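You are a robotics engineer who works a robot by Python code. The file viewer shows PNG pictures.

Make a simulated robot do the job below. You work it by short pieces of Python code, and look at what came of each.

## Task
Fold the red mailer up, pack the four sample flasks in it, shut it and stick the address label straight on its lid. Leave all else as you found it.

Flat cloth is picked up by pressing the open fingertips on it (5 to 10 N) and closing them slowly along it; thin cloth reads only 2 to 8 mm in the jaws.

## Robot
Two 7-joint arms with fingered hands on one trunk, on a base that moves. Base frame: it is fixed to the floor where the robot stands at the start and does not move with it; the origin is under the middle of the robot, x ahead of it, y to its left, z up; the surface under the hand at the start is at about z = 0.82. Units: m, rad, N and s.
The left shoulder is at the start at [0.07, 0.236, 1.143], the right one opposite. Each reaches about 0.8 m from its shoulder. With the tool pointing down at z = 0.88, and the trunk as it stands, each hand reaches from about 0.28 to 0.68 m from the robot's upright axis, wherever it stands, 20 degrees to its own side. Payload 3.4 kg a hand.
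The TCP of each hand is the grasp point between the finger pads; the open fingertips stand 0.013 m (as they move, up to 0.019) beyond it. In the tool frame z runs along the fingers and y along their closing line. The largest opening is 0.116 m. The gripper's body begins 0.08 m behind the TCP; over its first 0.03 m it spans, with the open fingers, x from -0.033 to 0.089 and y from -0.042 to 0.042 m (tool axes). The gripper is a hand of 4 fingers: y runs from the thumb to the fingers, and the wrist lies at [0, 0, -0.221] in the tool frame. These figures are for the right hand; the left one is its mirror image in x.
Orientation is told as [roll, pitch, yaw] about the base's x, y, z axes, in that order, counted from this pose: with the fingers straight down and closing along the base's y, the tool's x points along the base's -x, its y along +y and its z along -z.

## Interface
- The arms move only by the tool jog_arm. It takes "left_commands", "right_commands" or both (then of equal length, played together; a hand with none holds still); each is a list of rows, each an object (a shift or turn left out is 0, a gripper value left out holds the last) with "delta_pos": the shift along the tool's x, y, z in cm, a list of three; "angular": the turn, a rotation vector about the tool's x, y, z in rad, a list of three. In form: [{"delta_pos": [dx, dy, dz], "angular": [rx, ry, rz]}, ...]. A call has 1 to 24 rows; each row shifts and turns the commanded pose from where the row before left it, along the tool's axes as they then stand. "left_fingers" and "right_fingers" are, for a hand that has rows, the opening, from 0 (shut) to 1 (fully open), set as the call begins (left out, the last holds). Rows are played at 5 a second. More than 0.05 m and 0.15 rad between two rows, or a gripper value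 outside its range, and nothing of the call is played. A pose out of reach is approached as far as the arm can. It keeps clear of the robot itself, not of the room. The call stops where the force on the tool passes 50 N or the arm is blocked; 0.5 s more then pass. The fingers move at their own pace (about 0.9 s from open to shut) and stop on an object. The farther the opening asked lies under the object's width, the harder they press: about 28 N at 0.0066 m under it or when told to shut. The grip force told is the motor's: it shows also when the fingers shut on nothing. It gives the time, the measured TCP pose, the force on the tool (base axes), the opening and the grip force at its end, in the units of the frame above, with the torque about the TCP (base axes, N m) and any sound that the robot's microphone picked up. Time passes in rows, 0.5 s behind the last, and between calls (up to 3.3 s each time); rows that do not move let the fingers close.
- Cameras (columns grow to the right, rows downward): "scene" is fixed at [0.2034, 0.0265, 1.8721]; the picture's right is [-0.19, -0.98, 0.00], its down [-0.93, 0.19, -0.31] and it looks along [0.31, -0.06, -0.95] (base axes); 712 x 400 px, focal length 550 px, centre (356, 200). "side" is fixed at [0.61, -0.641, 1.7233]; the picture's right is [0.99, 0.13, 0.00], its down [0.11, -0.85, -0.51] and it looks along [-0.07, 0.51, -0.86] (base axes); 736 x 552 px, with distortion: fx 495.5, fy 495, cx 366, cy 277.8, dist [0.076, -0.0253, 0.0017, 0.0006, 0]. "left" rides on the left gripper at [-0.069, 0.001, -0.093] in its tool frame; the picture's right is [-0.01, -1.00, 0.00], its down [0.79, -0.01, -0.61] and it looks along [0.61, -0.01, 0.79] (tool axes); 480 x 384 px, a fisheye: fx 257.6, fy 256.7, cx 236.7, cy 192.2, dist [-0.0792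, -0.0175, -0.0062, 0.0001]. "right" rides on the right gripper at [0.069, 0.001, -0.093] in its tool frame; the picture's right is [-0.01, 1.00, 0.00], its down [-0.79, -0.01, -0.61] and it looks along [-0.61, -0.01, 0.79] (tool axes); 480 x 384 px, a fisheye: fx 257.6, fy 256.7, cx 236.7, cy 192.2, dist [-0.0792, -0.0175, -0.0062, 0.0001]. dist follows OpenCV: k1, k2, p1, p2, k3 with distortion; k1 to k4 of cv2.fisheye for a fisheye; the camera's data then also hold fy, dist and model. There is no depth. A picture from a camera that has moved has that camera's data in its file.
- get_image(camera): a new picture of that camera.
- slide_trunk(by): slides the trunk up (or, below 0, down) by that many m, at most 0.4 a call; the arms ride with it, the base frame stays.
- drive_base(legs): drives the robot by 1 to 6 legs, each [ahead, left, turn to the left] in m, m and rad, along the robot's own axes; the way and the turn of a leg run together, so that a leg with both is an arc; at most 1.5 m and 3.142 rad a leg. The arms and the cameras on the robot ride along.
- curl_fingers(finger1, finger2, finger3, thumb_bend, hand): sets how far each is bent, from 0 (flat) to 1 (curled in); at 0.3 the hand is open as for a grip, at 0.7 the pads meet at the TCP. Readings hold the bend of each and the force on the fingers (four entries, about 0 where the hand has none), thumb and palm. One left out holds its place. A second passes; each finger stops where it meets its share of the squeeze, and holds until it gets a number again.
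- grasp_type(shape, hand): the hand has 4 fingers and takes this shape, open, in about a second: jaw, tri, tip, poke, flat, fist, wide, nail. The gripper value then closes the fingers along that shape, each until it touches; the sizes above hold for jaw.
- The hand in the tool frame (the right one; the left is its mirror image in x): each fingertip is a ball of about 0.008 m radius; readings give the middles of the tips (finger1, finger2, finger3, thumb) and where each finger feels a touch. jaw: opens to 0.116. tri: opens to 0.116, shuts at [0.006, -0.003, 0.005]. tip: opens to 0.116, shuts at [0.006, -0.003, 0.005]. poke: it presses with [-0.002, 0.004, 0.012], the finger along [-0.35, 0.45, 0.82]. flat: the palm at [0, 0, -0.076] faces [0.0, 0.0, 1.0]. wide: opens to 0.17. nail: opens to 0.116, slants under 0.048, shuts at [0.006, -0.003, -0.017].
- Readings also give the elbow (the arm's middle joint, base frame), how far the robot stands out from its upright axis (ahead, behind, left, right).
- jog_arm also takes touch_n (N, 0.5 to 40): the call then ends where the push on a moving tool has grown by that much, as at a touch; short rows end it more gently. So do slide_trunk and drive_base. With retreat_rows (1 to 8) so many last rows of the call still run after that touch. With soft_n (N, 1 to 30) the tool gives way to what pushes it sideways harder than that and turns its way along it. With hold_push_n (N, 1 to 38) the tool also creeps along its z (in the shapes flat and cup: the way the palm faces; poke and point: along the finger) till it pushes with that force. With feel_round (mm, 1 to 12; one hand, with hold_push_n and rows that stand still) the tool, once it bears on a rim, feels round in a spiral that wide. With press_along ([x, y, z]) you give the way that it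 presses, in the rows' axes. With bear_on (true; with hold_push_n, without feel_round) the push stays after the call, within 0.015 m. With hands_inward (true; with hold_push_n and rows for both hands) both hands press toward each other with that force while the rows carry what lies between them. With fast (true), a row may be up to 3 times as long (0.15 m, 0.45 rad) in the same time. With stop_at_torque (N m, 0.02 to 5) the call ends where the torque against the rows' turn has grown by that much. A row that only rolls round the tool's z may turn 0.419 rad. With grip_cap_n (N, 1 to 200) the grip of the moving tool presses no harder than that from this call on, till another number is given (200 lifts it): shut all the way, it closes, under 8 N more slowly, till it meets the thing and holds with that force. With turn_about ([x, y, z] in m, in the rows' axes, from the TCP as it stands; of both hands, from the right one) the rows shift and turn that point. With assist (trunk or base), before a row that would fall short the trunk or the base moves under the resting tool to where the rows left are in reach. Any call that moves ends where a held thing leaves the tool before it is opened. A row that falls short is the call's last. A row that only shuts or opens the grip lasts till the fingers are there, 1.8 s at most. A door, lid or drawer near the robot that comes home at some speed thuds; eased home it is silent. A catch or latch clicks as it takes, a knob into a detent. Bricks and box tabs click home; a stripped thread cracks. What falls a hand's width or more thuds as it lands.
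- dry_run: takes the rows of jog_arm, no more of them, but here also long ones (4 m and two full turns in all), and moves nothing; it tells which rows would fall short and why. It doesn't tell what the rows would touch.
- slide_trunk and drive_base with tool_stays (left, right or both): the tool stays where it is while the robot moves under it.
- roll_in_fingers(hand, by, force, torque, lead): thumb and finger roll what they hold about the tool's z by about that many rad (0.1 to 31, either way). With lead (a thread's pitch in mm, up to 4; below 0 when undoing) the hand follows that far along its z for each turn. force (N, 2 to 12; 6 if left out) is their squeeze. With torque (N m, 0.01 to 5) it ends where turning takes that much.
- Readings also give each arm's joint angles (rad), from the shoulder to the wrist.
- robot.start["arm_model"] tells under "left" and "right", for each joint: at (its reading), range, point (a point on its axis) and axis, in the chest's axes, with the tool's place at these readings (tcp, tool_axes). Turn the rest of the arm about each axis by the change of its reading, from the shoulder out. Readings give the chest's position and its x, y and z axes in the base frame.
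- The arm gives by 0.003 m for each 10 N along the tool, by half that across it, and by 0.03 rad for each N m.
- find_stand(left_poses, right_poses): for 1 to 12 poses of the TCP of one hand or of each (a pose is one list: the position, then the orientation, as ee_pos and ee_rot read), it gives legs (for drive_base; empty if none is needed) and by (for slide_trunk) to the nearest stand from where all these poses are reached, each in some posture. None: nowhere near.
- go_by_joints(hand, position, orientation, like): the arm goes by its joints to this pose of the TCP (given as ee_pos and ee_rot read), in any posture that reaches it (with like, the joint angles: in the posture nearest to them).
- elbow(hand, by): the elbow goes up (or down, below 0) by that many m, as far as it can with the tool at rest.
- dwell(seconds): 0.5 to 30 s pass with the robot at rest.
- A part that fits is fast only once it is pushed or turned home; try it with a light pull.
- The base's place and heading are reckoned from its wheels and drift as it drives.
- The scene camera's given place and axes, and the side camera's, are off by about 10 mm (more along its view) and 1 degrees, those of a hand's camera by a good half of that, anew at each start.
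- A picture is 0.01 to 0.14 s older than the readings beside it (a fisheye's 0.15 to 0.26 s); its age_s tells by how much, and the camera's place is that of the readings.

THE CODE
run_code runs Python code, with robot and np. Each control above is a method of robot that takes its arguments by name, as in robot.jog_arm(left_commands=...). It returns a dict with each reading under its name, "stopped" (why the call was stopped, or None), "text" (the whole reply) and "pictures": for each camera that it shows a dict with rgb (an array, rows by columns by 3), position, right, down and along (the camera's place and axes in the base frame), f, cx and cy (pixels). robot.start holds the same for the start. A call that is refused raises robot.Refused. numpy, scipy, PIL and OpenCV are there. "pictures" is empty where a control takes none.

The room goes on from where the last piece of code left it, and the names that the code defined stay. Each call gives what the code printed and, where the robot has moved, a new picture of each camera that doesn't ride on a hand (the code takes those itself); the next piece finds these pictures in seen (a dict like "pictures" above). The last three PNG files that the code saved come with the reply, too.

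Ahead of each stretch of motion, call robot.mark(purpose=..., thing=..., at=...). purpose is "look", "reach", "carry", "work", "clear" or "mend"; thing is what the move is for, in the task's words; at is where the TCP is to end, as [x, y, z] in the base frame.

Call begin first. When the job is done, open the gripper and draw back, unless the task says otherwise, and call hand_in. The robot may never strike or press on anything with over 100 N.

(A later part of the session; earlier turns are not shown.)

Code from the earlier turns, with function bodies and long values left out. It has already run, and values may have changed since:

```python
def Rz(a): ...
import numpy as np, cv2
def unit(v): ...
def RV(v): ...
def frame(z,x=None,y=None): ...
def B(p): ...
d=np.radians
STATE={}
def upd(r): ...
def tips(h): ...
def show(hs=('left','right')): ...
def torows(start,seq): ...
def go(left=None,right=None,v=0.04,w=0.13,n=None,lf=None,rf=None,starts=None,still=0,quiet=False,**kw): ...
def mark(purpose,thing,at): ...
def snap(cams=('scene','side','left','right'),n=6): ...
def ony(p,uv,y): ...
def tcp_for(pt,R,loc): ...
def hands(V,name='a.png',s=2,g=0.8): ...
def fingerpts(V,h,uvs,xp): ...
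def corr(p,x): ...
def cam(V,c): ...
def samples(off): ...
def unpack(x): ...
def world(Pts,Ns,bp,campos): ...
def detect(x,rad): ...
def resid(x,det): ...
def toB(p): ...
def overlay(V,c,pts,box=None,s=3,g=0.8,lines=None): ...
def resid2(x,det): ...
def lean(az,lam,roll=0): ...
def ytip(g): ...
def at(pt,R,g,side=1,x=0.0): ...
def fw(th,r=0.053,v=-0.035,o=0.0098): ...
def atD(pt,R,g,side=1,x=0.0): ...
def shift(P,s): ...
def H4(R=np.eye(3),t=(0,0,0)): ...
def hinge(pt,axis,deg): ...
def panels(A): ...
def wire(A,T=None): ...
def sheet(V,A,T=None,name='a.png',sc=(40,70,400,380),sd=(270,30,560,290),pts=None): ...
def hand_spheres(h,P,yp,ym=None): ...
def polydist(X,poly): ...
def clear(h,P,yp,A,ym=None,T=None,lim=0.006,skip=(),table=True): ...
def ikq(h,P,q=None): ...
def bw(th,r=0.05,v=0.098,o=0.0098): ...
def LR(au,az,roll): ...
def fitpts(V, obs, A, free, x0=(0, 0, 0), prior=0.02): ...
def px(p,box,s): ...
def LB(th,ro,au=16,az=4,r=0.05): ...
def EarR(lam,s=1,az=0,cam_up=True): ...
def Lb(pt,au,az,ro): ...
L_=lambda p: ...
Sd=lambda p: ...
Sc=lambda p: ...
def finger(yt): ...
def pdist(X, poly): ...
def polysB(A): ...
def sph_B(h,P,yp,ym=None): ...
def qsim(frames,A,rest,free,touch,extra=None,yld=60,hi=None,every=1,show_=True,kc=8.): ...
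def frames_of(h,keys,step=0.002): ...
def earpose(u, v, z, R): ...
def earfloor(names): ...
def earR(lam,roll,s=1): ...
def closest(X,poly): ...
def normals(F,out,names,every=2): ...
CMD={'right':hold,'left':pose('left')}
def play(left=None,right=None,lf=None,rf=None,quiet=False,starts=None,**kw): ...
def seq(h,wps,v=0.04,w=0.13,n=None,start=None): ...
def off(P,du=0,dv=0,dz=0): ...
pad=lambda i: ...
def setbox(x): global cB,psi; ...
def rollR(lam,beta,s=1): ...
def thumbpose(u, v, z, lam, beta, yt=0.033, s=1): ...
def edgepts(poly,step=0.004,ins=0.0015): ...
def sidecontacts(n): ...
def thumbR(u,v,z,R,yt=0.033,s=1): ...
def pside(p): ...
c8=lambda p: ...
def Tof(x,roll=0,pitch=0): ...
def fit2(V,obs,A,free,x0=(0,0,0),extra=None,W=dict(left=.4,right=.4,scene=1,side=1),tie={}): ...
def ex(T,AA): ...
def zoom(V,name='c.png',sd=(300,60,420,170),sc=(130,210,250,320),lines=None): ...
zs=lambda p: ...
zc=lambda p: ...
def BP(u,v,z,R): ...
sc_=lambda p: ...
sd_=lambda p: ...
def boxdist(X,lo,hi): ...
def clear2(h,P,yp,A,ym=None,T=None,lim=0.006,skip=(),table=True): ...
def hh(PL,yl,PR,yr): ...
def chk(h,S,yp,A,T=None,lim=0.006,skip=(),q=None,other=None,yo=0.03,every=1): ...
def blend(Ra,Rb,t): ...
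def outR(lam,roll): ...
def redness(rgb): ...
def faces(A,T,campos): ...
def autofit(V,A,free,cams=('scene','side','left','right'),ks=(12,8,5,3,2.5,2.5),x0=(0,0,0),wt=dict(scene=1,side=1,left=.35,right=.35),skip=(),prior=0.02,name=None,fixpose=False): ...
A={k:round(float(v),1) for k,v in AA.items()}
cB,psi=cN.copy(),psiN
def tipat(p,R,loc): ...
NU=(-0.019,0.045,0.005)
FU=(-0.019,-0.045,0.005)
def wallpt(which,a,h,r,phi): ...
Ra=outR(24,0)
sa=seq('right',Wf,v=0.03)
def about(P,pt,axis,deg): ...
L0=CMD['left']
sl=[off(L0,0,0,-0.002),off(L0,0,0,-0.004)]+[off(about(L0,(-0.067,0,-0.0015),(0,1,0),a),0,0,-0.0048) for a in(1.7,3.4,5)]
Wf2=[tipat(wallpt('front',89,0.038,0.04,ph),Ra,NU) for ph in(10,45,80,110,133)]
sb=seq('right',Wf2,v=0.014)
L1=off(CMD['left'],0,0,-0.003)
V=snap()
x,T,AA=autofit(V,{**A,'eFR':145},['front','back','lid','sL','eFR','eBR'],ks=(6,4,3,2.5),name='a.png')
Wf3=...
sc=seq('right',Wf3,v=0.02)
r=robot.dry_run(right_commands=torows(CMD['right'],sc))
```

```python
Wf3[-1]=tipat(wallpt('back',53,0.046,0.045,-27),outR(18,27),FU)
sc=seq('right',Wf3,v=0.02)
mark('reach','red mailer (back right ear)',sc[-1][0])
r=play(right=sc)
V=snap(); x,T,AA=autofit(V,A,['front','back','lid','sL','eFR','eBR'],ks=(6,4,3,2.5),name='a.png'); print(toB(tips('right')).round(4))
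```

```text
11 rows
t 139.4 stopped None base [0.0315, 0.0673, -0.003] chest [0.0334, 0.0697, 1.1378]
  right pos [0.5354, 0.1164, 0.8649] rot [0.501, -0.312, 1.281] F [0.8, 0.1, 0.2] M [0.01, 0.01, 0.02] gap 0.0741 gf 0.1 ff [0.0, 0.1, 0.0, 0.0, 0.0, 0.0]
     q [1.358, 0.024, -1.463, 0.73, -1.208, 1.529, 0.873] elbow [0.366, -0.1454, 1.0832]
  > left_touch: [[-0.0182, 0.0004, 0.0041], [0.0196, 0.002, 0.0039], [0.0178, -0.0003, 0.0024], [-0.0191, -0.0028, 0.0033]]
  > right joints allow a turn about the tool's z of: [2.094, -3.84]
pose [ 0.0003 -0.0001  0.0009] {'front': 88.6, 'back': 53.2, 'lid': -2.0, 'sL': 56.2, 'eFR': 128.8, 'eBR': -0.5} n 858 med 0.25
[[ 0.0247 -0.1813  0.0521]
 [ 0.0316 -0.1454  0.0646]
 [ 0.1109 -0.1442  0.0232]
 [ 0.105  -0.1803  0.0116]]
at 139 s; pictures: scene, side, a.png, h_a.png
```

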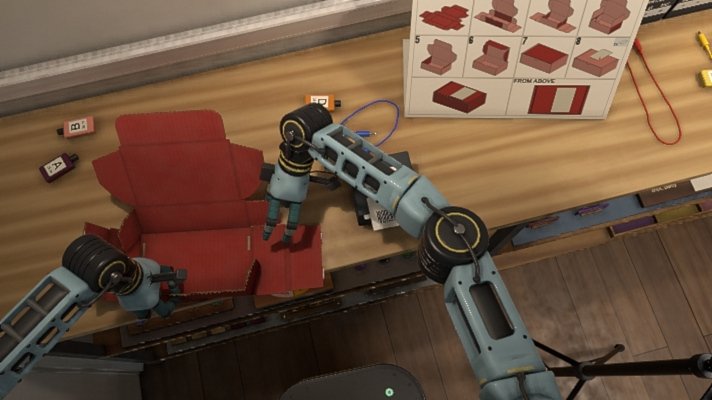

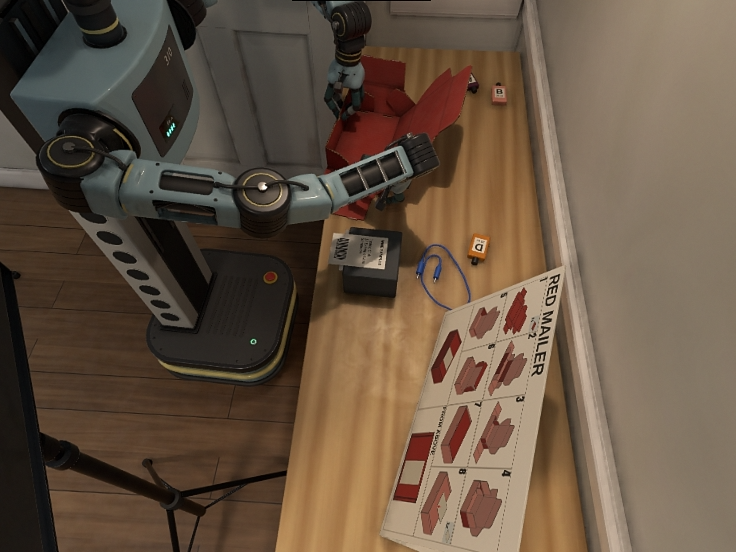

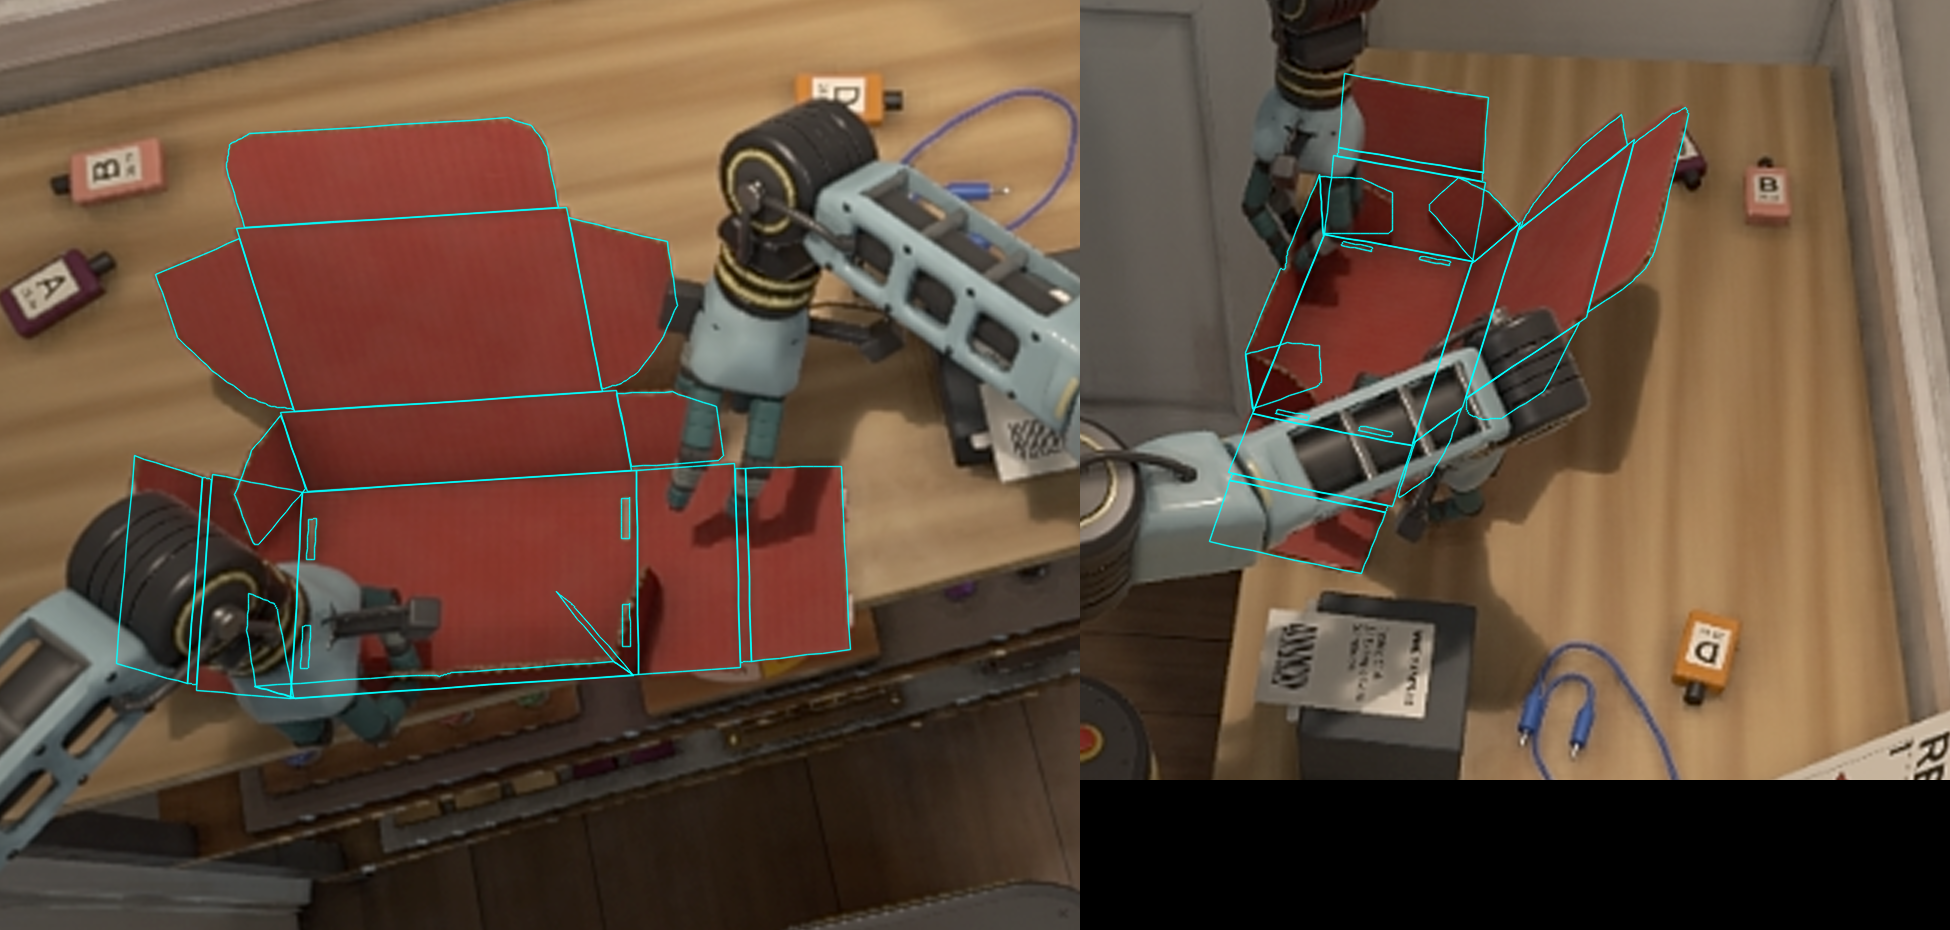

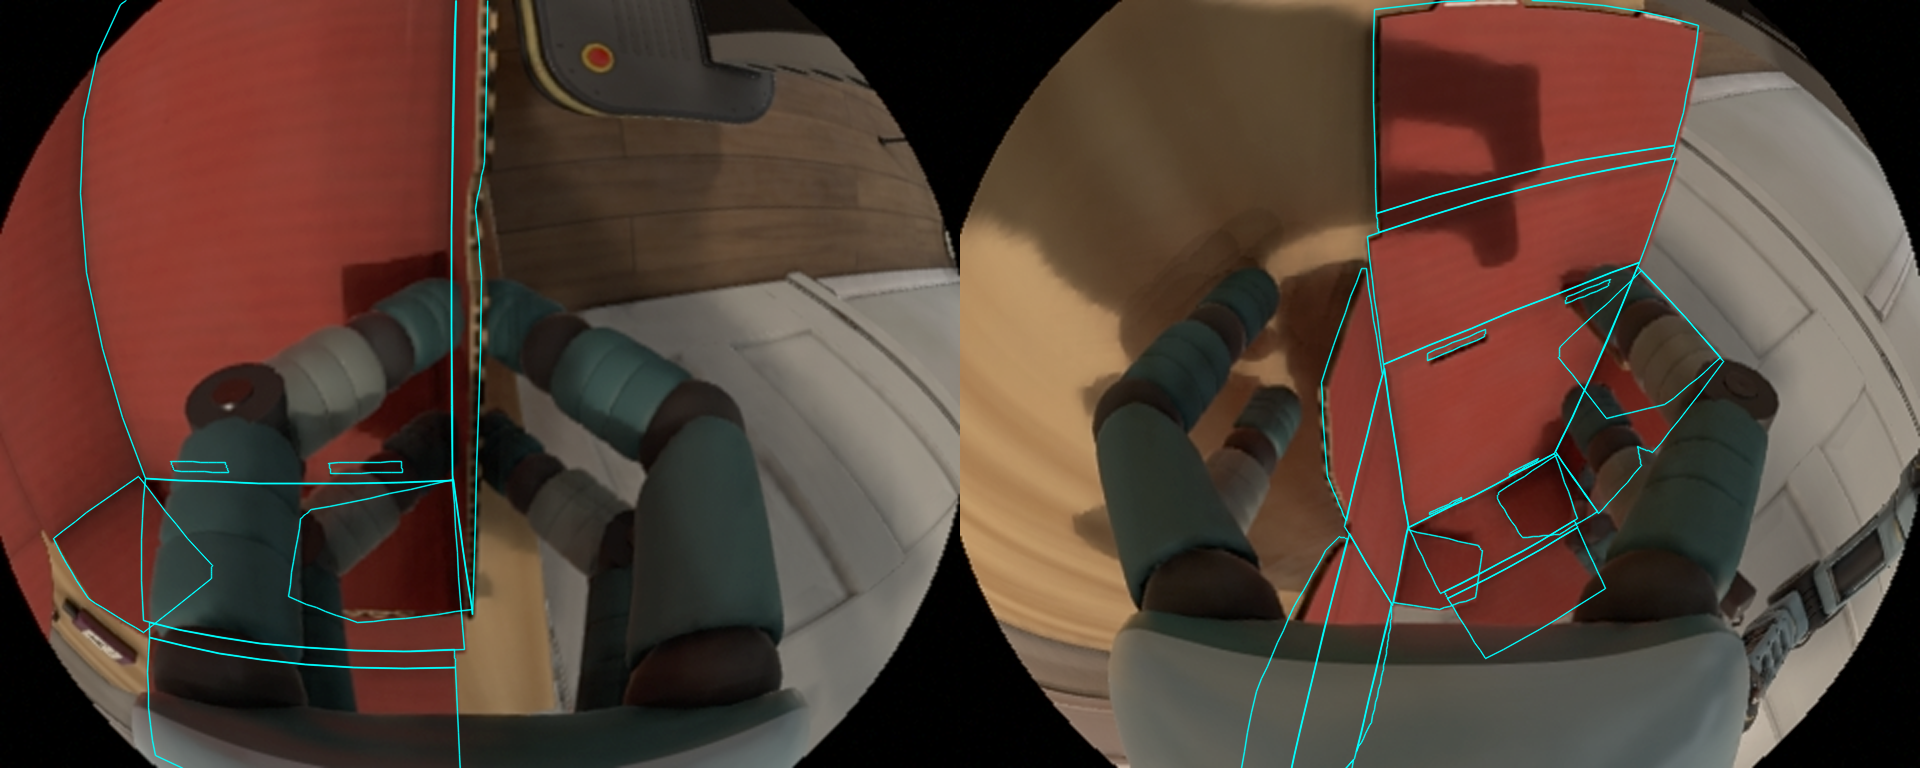

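```python
setbox(x); A.update(eFR=75,eBR=0)
Wb2=[tipat(wallpt('back',53,h,0.04,ph),outR(la,ro),FU) for ph,h,ro,la in((10,0.04,20,18),(45,0.033,7,19),(80,0.029,-1,20),(110,0.029,-2,21),(135,0.03,-2,22))]
sd2=seq('right',Wb2,v=0.014)
chk('right',sd2,0.045,A,lim=0.008,skip=('eBR',)); print([toB(P[0]+P[1]@np.array(NU)).round(3) for P in sd2])
mark('work','red mailer (back right ear)',sd2[-1][0])
r=play(right=sd2)
V=snap(); x,T,AA=autofit(V,{**A,'eBR':148,'eFR':130},['front','back','lid','sL'],ks=(6,4,3,2.5),name='a.png')
```

```text
box [0.488  0.2886 0.823 ] -0.1323
0 [ 0.062 -0.166  0.045] e0 j4 0.86 j6 1.49 j7 0.94 el -0.16 |  | 
1 [ 0.05  -0.166  0.048] e0 j4 1.05 j6 1.43 j7 1.03 el -0.18 |  | 
2 [ 0.038 -0.164  0.048] e0 j4 1.22 j6 1.35 j7 1.13 el -0.2 |  | 
3 [ 0.025 -0.159  0.047] e0 j4 1.39 j6 1.26 j7 1.24 el -0.21 |  | 
4 [ 0.017 -0.151  0.045] e0 j4 1.51 j6 1.19 j7 1.35 el -0.21 | f2t-eFR:4 | 
5 [ 0.01  -0.14   0.044] e0 j4 1.57 j6 1.15 j7 1.43 el -0.21 | f2d-eFR:-1 f2t-eFR:-5 | 
6 [ 0.008 -0.127  0.042] e0 j4 1.57 j6 1.12 j7 1.48 el -0.2 | f2d-eFR:-9 f2t-eFR:-3 | 
7 [ 0.009 -0.114  0.041] e0 j4 1.54 j6 1.11 j7 1.48 el -0.19 | f1t-eFR:6 f2d-eFR:1 | 
8 [ 0.013 -0.103  0.038] e0 j4 1.49 j6 1.09 j7 1.46 el -0.18 | f1d-eFR:-2 f1t-eFR:-6 | 
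9 [ 0.018 -0.097  0.035] e0 j4 1.45 j6 1.08 j7 1.44 el -0.18 | f1d-eFR:-9 f1p-eFR:6 f1t-eFR:-6 | 
[array([ 0.022, -0.147,  0.065]), array([ 0.009, -0.146,  0.066]), array([-0.005, -0.144,  0.063]), array([-0.018, -0.139,  0.057]), array([-0.028, -0.131,  0.051]), array([-0.035, -0.12 ,  0.046]), array([-0.037, -0.108,  0.043]), array([-0.036, -0.095,  0.042]), array([-0.032, -0.084,  0.039]), array([-0.027, -0.078,  0.036])]
10 rows
t 142.0 stopped None base [0.0315, 0.0673, -0.003] chest [0.0315, 0.07, 1.1395]
  right pos [0.4933, 0.1907, 0.8577] rot [-0.033, -0.386, 1.453] F [-0.4, -1.2, 1.0] M [0.01, 0.0, -0.01] gap 0.0742 gf 0.1 ff [0.0, 0.5, 0.9, 0.0, 0.0, 0.1]
     q [1.436, 0.14, -1.648, 1.45, -1.676, 1.073, 1.44] elbow [0.373, -0.1748, 1.1027]
  > left_touch: [[-0.0185, 0.0011, 0.004], [0.0187, 0.0022, 0.0042], [0.0186, -0.0005, 0.0034], [-0.0187, -0.0016, 0.0027]]
  > right_touch: [-, [-0.0224, 0.0489, 0.0138], [-0.0232, -0.0483, 0.0129], -]
  > right joints allow a turn about the tool's z of: [1.571, -4.363]
pose [-0.0005  0.0003  0.0014] {'front': 88.8, 'back': 51.3, 'lid': -1.6, 'sL': 55.2} n 825 med 0.45
at 143 s; pictures: scene, side, a.png, h_a.png
```

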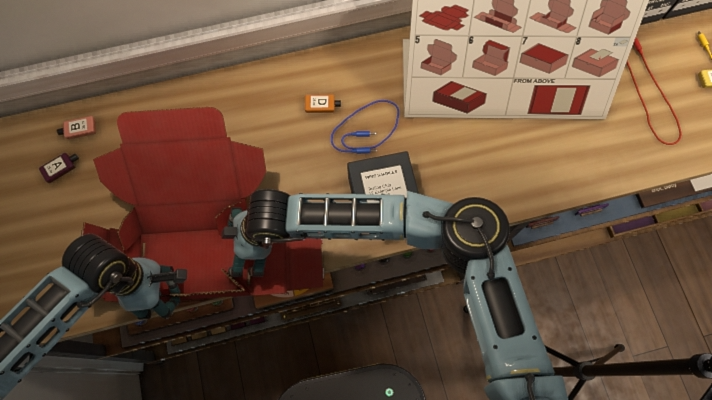

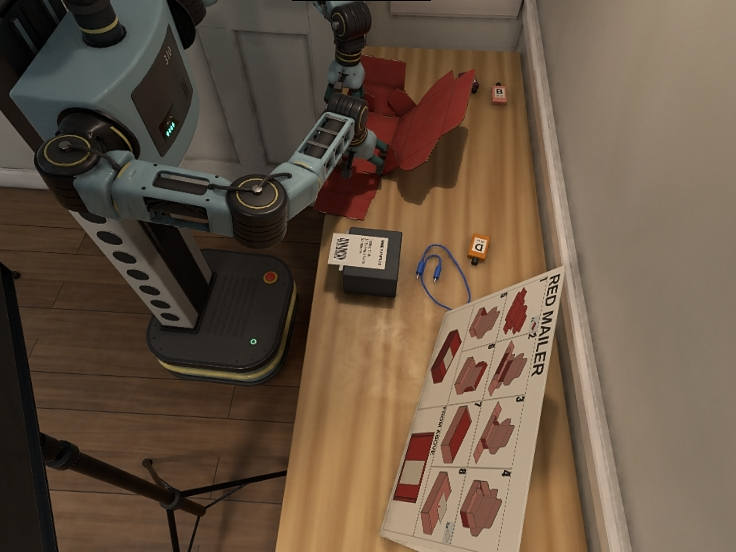

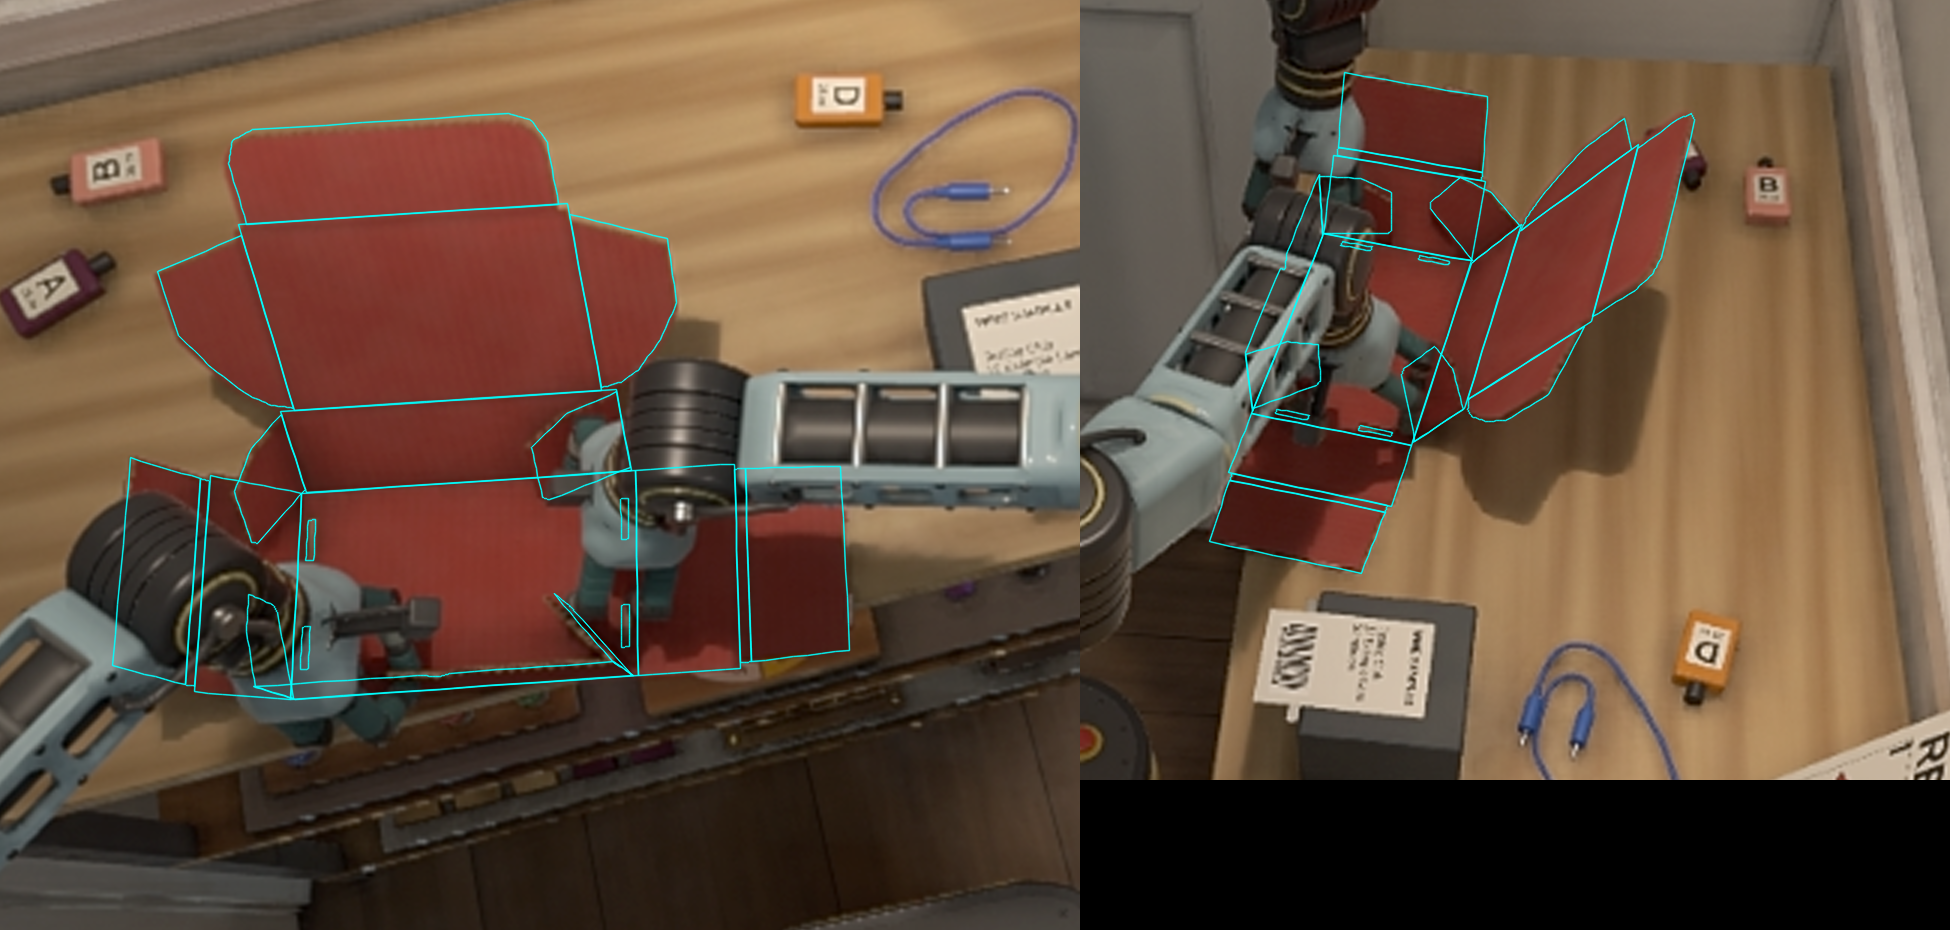

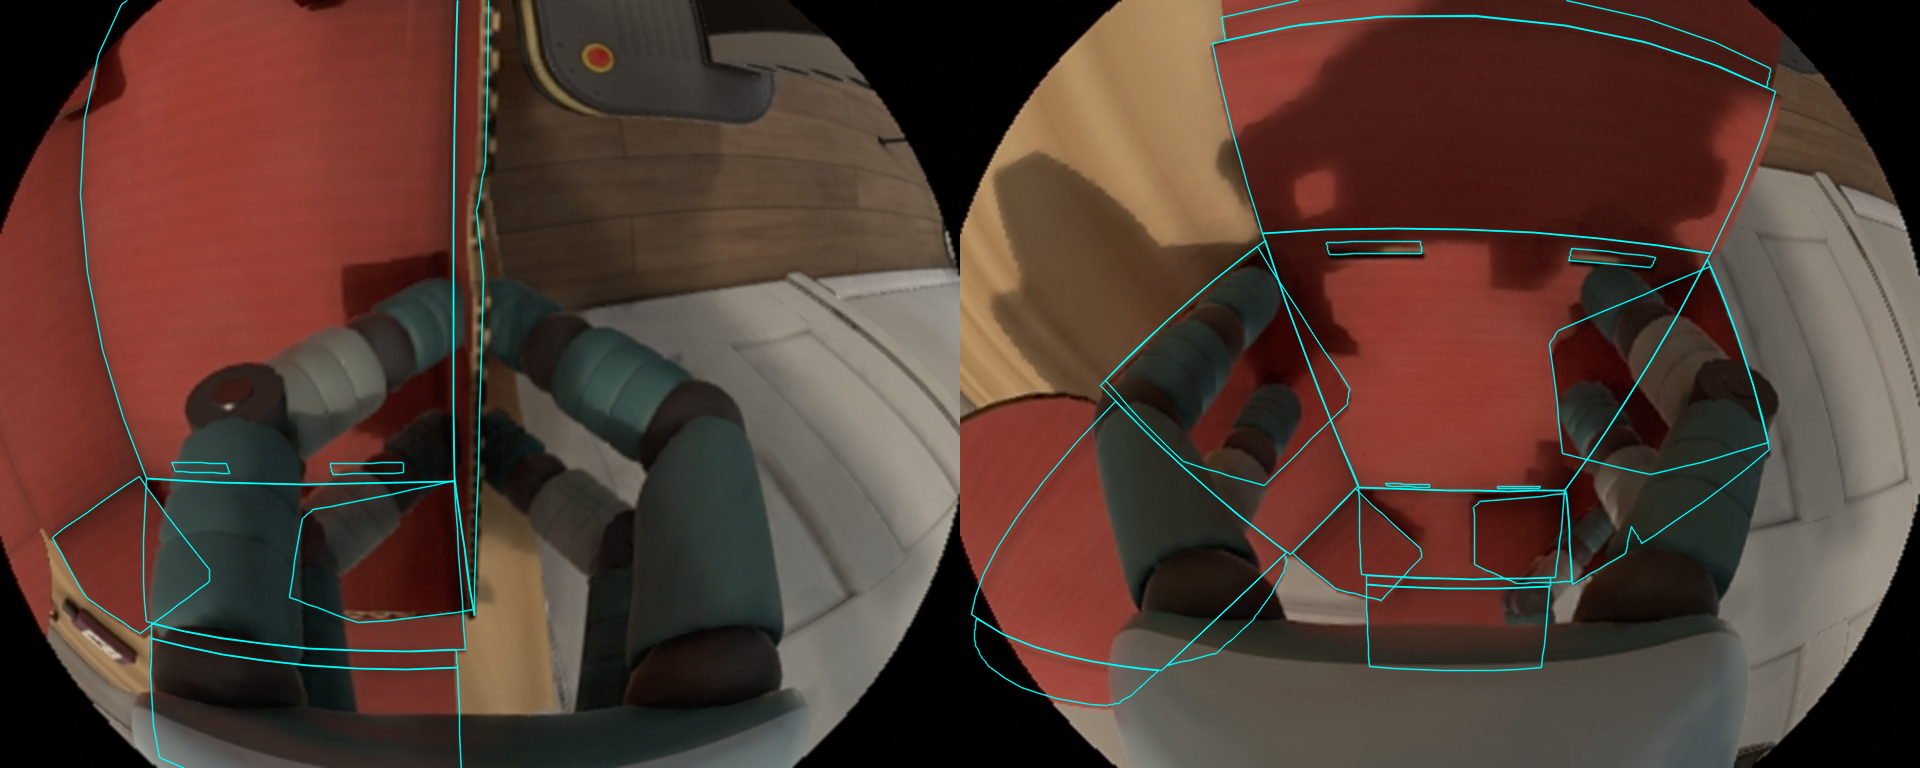

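```python
setbox(x); A.update(eFR=75,eBR=76,back=52.5)
def pinR(beta,lam=0): return Rz(psi)@RV([d(lam),0,0])@RV([0,-d(beta),0])@frame([0,0,-1],x=[1,0,0])
FM=(0.019,0,0.005)
R0=CMD['right'][1]; Rp=pinR(5)
Pp=tipat(wallpt('back',52.5,0.036,0.047,76),Rp,FM); print(toB(Pp[0]))
W=[BP(0.017,-0.122,0.06,blend(R0,Rp,0.06)),BP(0.02,-0.128,0.098,blend(R0,Rp,0.3)),BP(0.028,-0.12,0.102,blend(R0,Rp,0.9)),off(Pp,-0.002,0,0.025),Pp]
s1=seq('right',W,v=0.025,w=0.14)
chk('right',s1,0.036,A,lim=0.008,other=[CMD['left']],yo=0.009); print()
for a,b in((60,8),(70,12),(80,16),(90,20)):
    P=tipat(wallpt('back',a,0.036,0.047,78),pinR(b),FM); print(a,toB(P[0]).round(3),toB(P[0]+P[1]@np.array([-0.019,0,0.005])).round(3),clear2('right',P,0.03,{**A,'back':a,'eBR':78},lim=0.02,skip=('eBR','eFR','floor','sR')),hh(CMD['left'],0.009,P,0.03),ikq('right',P)[0].round(2))
```

```text
box [0.4876 0.2889 0.823 ] -0.1309
[ 0.03337193 -0.11737033  0.05814763]
0 [ 0.017 -0.11   0.046] e0 j4 1.49 j6 1.10 j7 1.40 el -0.19 | f1d-eFR:3 f1t-eFR:-2 thd-eBR:4 tht-eBR:1 | cam/block:78
1 [ 0.017 -0.122  0.062] e0 j4 1.52 j6 1.14 j7 1.32 el -0.2 | f2d-eFR:7 f2t-eFR:4 f3d-eBR:8 tht-eBR:8 | cam/block:88
2 [ 0.018 -0.126  0.078] e0 j4 1.50 j6 1.20 j7 1.18 el -0.19 | tht-eBR:5 | cam/block:91
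3 [ 0.019 -0.128  0.092] e0 j4 1.47 j6 1.26 j7 1.04 el -0.19 |  | cam/f2d:95
4 [ 0.02  -0.128  0.098] e0 j4 1.43 j6 1.30 j7 0.90 el -0.18 |  | cam/block:97
5 [ 0.021 -0.128  0.099] e0 j4 1.40 j6 1.34 j7 0.77 el -0.17 |  | cam/block:95
6 [ 0.022 -0.127  0.1  ] e0 j4 1.36 j6 1.37 j7 0.64 el -0.16 |  | cam/block:92
7 [ 0.023 -0.126  0.101] e0 j4 1.32 j6 1.40 j7 0.51 el -0.15 |  | cam/block:88
8 [ 0.024 -0.125  0.101] e0 j4 1.29 j6 1.43 j7 0.38 el -0.15 |  | cam/f3p:83
9 [ 0.025 -0.123  0.102] e0 j4 1.26 j6 1.45 j7 0.26 el -0.14 |  | cam/f3p:76
10 [ 0.026 -0.122  0.102] e0 j4 1.23 j6 1.47 j7 0.14 el -0.13 |  | cam/f3p:69
11 [ 0.028 -0.12   0.102] e0 j4 1.21 j6 1.49 j7 0.02 el -0.12 |  | cam/f3p:63
12 [ 0.03  -0.118  0.094] e0 j4 1.18 j6 1.49 j7 -0.10 el -0.11 |  | cam/f3p:58
13 [ 0.032 -0.117  0.073] e0 j4 1.16 j6 1.46 j7 -0.17 el -0.11 |  | cam/palm:62
14 [ 0.033 -0.117  0.058] e0 j4 1.15 j6 1.43 j7 -0.17 el -0.11 |  | cam/palm:63

60 [ 0.026 -0.116  0.055] [ 0.008 -0.116  0.047]  cam/palm:53 [ 1.6  -0.11 -1.74  1.23 -1.63  1.4  -0.09]
70 [ 0.016 -0.116  0.049] [-0.001 -0.116  0.04 ]  cam/palm:43 [ 1.62 -0.1  -1.78  1.33 -1.69  1.37  0.01]
80 [ 0.008 -0.116  0.042] [-0.009 -0.116  0.031]  cam/palm:38 [ 1.63 -0.11 -1.83  1.4  -1.75  1.34  0.12]
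90 [ 0.001 -0.116  0.033] [-0.015 -0.116  0.022] cam-lid:19 cam-dustR:14 f2t-table:17 f3t-table:17 cam/palm:38 [ 1.65 -0.12 -1.88  1.46 -1.81  1.32  0.22]
at 143 s; pictures: none, as the robot has not moved
```

```python
mark('reach','red mailer (back right ear)',s1[-1][0])
r=play(right=s1,rf=0.46,grip_cap_n=26)
V=snap(); x,T,AA=autofit(V,A,['front','back','lid','sL'],ks=(6,4,3,2.5),name='a.png'); print(toB(tips('right')).round(4)); print({k:v for k,v in STATE.items() if 'bend' in k or 'curl' in k})
```

```text
15 rows
t 146.1 stopped None base [0.0315, 0.0673, -0.003] chest [0.0329, 0.071, 1.1396]
  right pos [0.5059, 0.1693, 0.8783] rot [0.001, 0.085, 3.015] F [-0.5, 0.5, 0.1] M [-0.02, 0.0, 0.0] gap 0.0531 gf 0.0 ff [0.0, 0.0, 0.0, 0.1, 0.0, 0.0]
     q [1.573, -0.108, -1.703, 1.169, -1.604, 1.435, -0.159] elbow [0.3699, -0.107, 1.1358]
  > left_touch: [[-0.0177, 0.001, 0.0044], [0.0195, 0.0023, 0.004], [0.0185, -0.0013, 0.0036], [-0.019, -0.0018, 0.0032]]
  > right joints allow a turn about the tool's z of: [3.142, -2.793]
pose [ 0.0005 -0.0002 -0.0007] {'front': 88.4, 'back': 50.0, 'lid': -1.6, 'sL': 54.7} n 824 med 0.3
[[ 0.0534 -0.1503  0.0516]
 [ 0.0152 -0.1519  0.0497]
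 [ 0.0151 -0.0821  0.0489]
 [ 0.0528 -0.0806  0.053 ]]
{'left_bend': [0.71, 0.71, 0.71, 0.73], 'right_bend': [0.52, 0.52, 0.52, 0.51]}
at 146 s; pictures: scene, side, a.png, h_a.png
```

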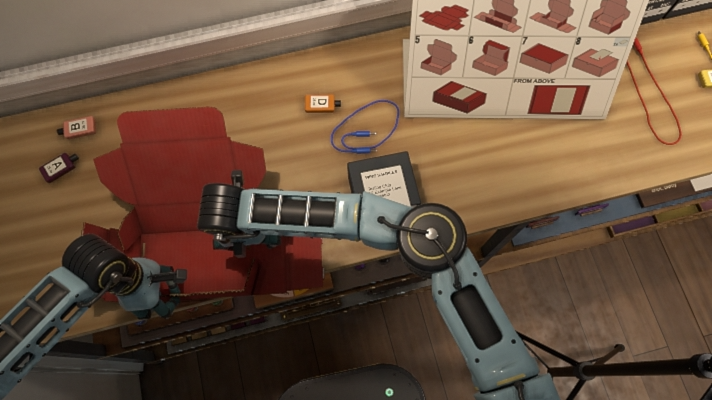

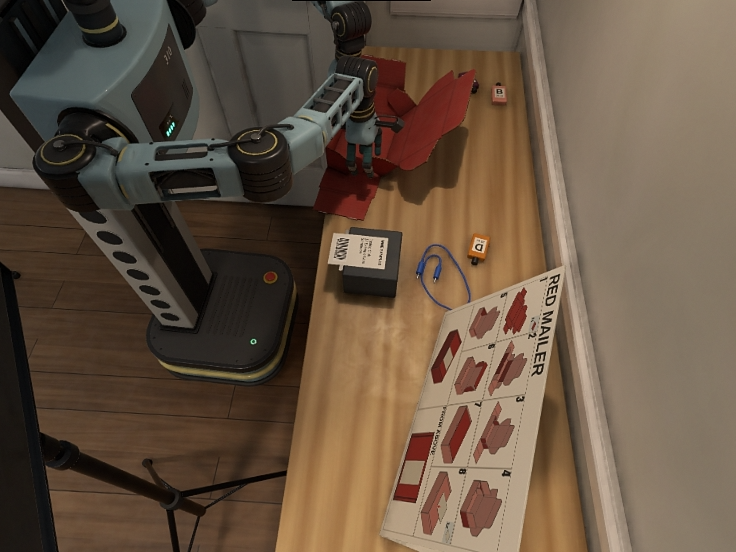

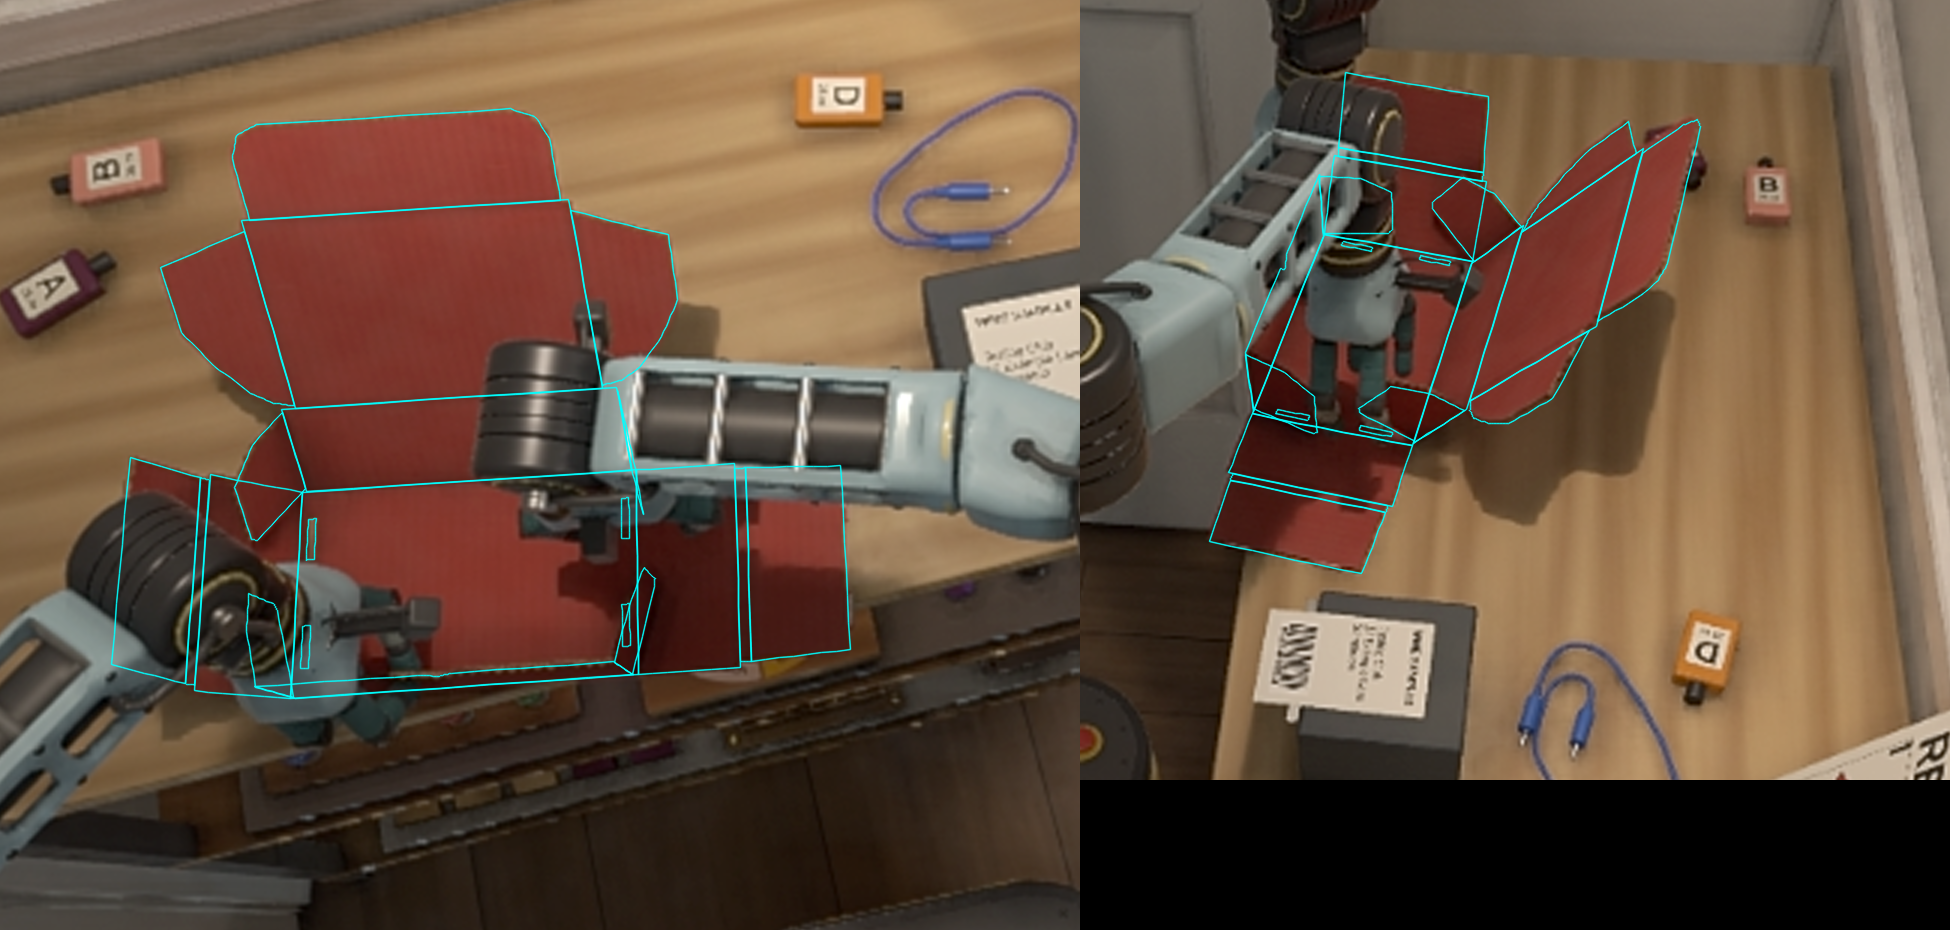

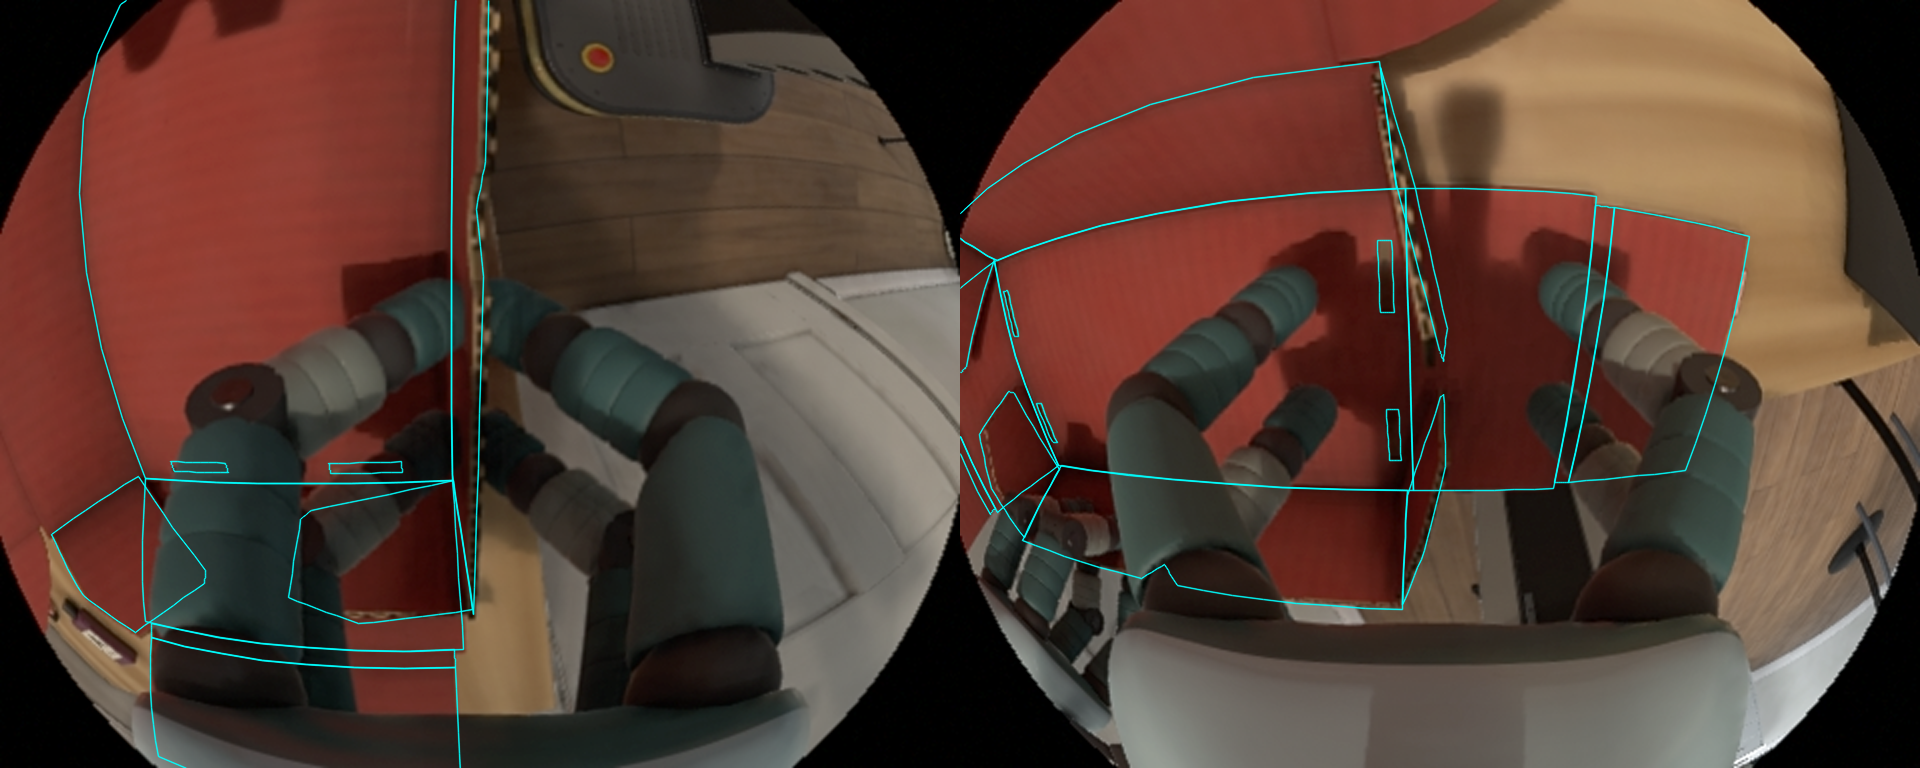

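```python
setbox(x); A.update(back=50,eBR=78,sL=55)
mark('reach','red mailer (back right ear)',off(CMD['right'],0,0,0.0045)[0])
r=play(right=[off(CMD['right'],0,0,0.0045)],rf=0.3,quiet=True)
r=upd(robot.curl_fingers(finger1=0.8,thumb_bend=0.8,hand='right')); show(('right',)); print(STATE['right_bend'],STATE['right_fingertips']); print(toB(tips('right')).round(4))
V=snap(); sheet(V,A)
```

```text
box [0.4881 0.2886 0.823 ] -0.1316
t 148.1 stopped None base [0.0315, 0.0673, -0.003] chest [0.033, 0.0712, 1.1396]
  right pos [0.5064, 0.1692, 0.8845] rot [0.001, 0.085, 3.015] F [0.7, 1.7, 0.7] M [0.0, 0.05, 0.09] gap 0.0 gf 13.9 ff [13.4, 0.1, 0.0, 0.1, 14.0, 0.0]
     q [1.58, -0.105, -1.698, 1.173, -1.6, 1.44, -0.161] elbow [0.3699, -0.1098, 1.1396]
  > left_mean force: [-0.1, -0.31, 9.07]
  > left_touch: [[-0.0183, 0.001, 0.0043], [0.0186, 0.0016, 0.004], [0.0188, -0.002, 0.0025], [-0.0186, -0.0016, 0.003]]
  > right_mean force: [0.25, 0.58, 0.12]
  > right_touch: [[0.0168, 0.0089, 0.0013], -, -, [0.0188, 0.0055, 0.0014]]
[0.67, 0.62, 0.62, 0.77] [[0.0197, 0.0144, 0.0017], [-0.0201, 0.0217, 0.0047], [-0.0198, -0.0204, 0.0027], [0.018, -0.0006, 0.001]]
[[ 0.0537 -0.1303  0.0615]
 [ 0.0143 -0.1378  0.0551]
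 [ 0.0142 -0.0957  0.0571]
 [ 0.0519 -0.1153  0.062 ]]
at 148 s; pictures: scene, side, a.png, h_a.png
```

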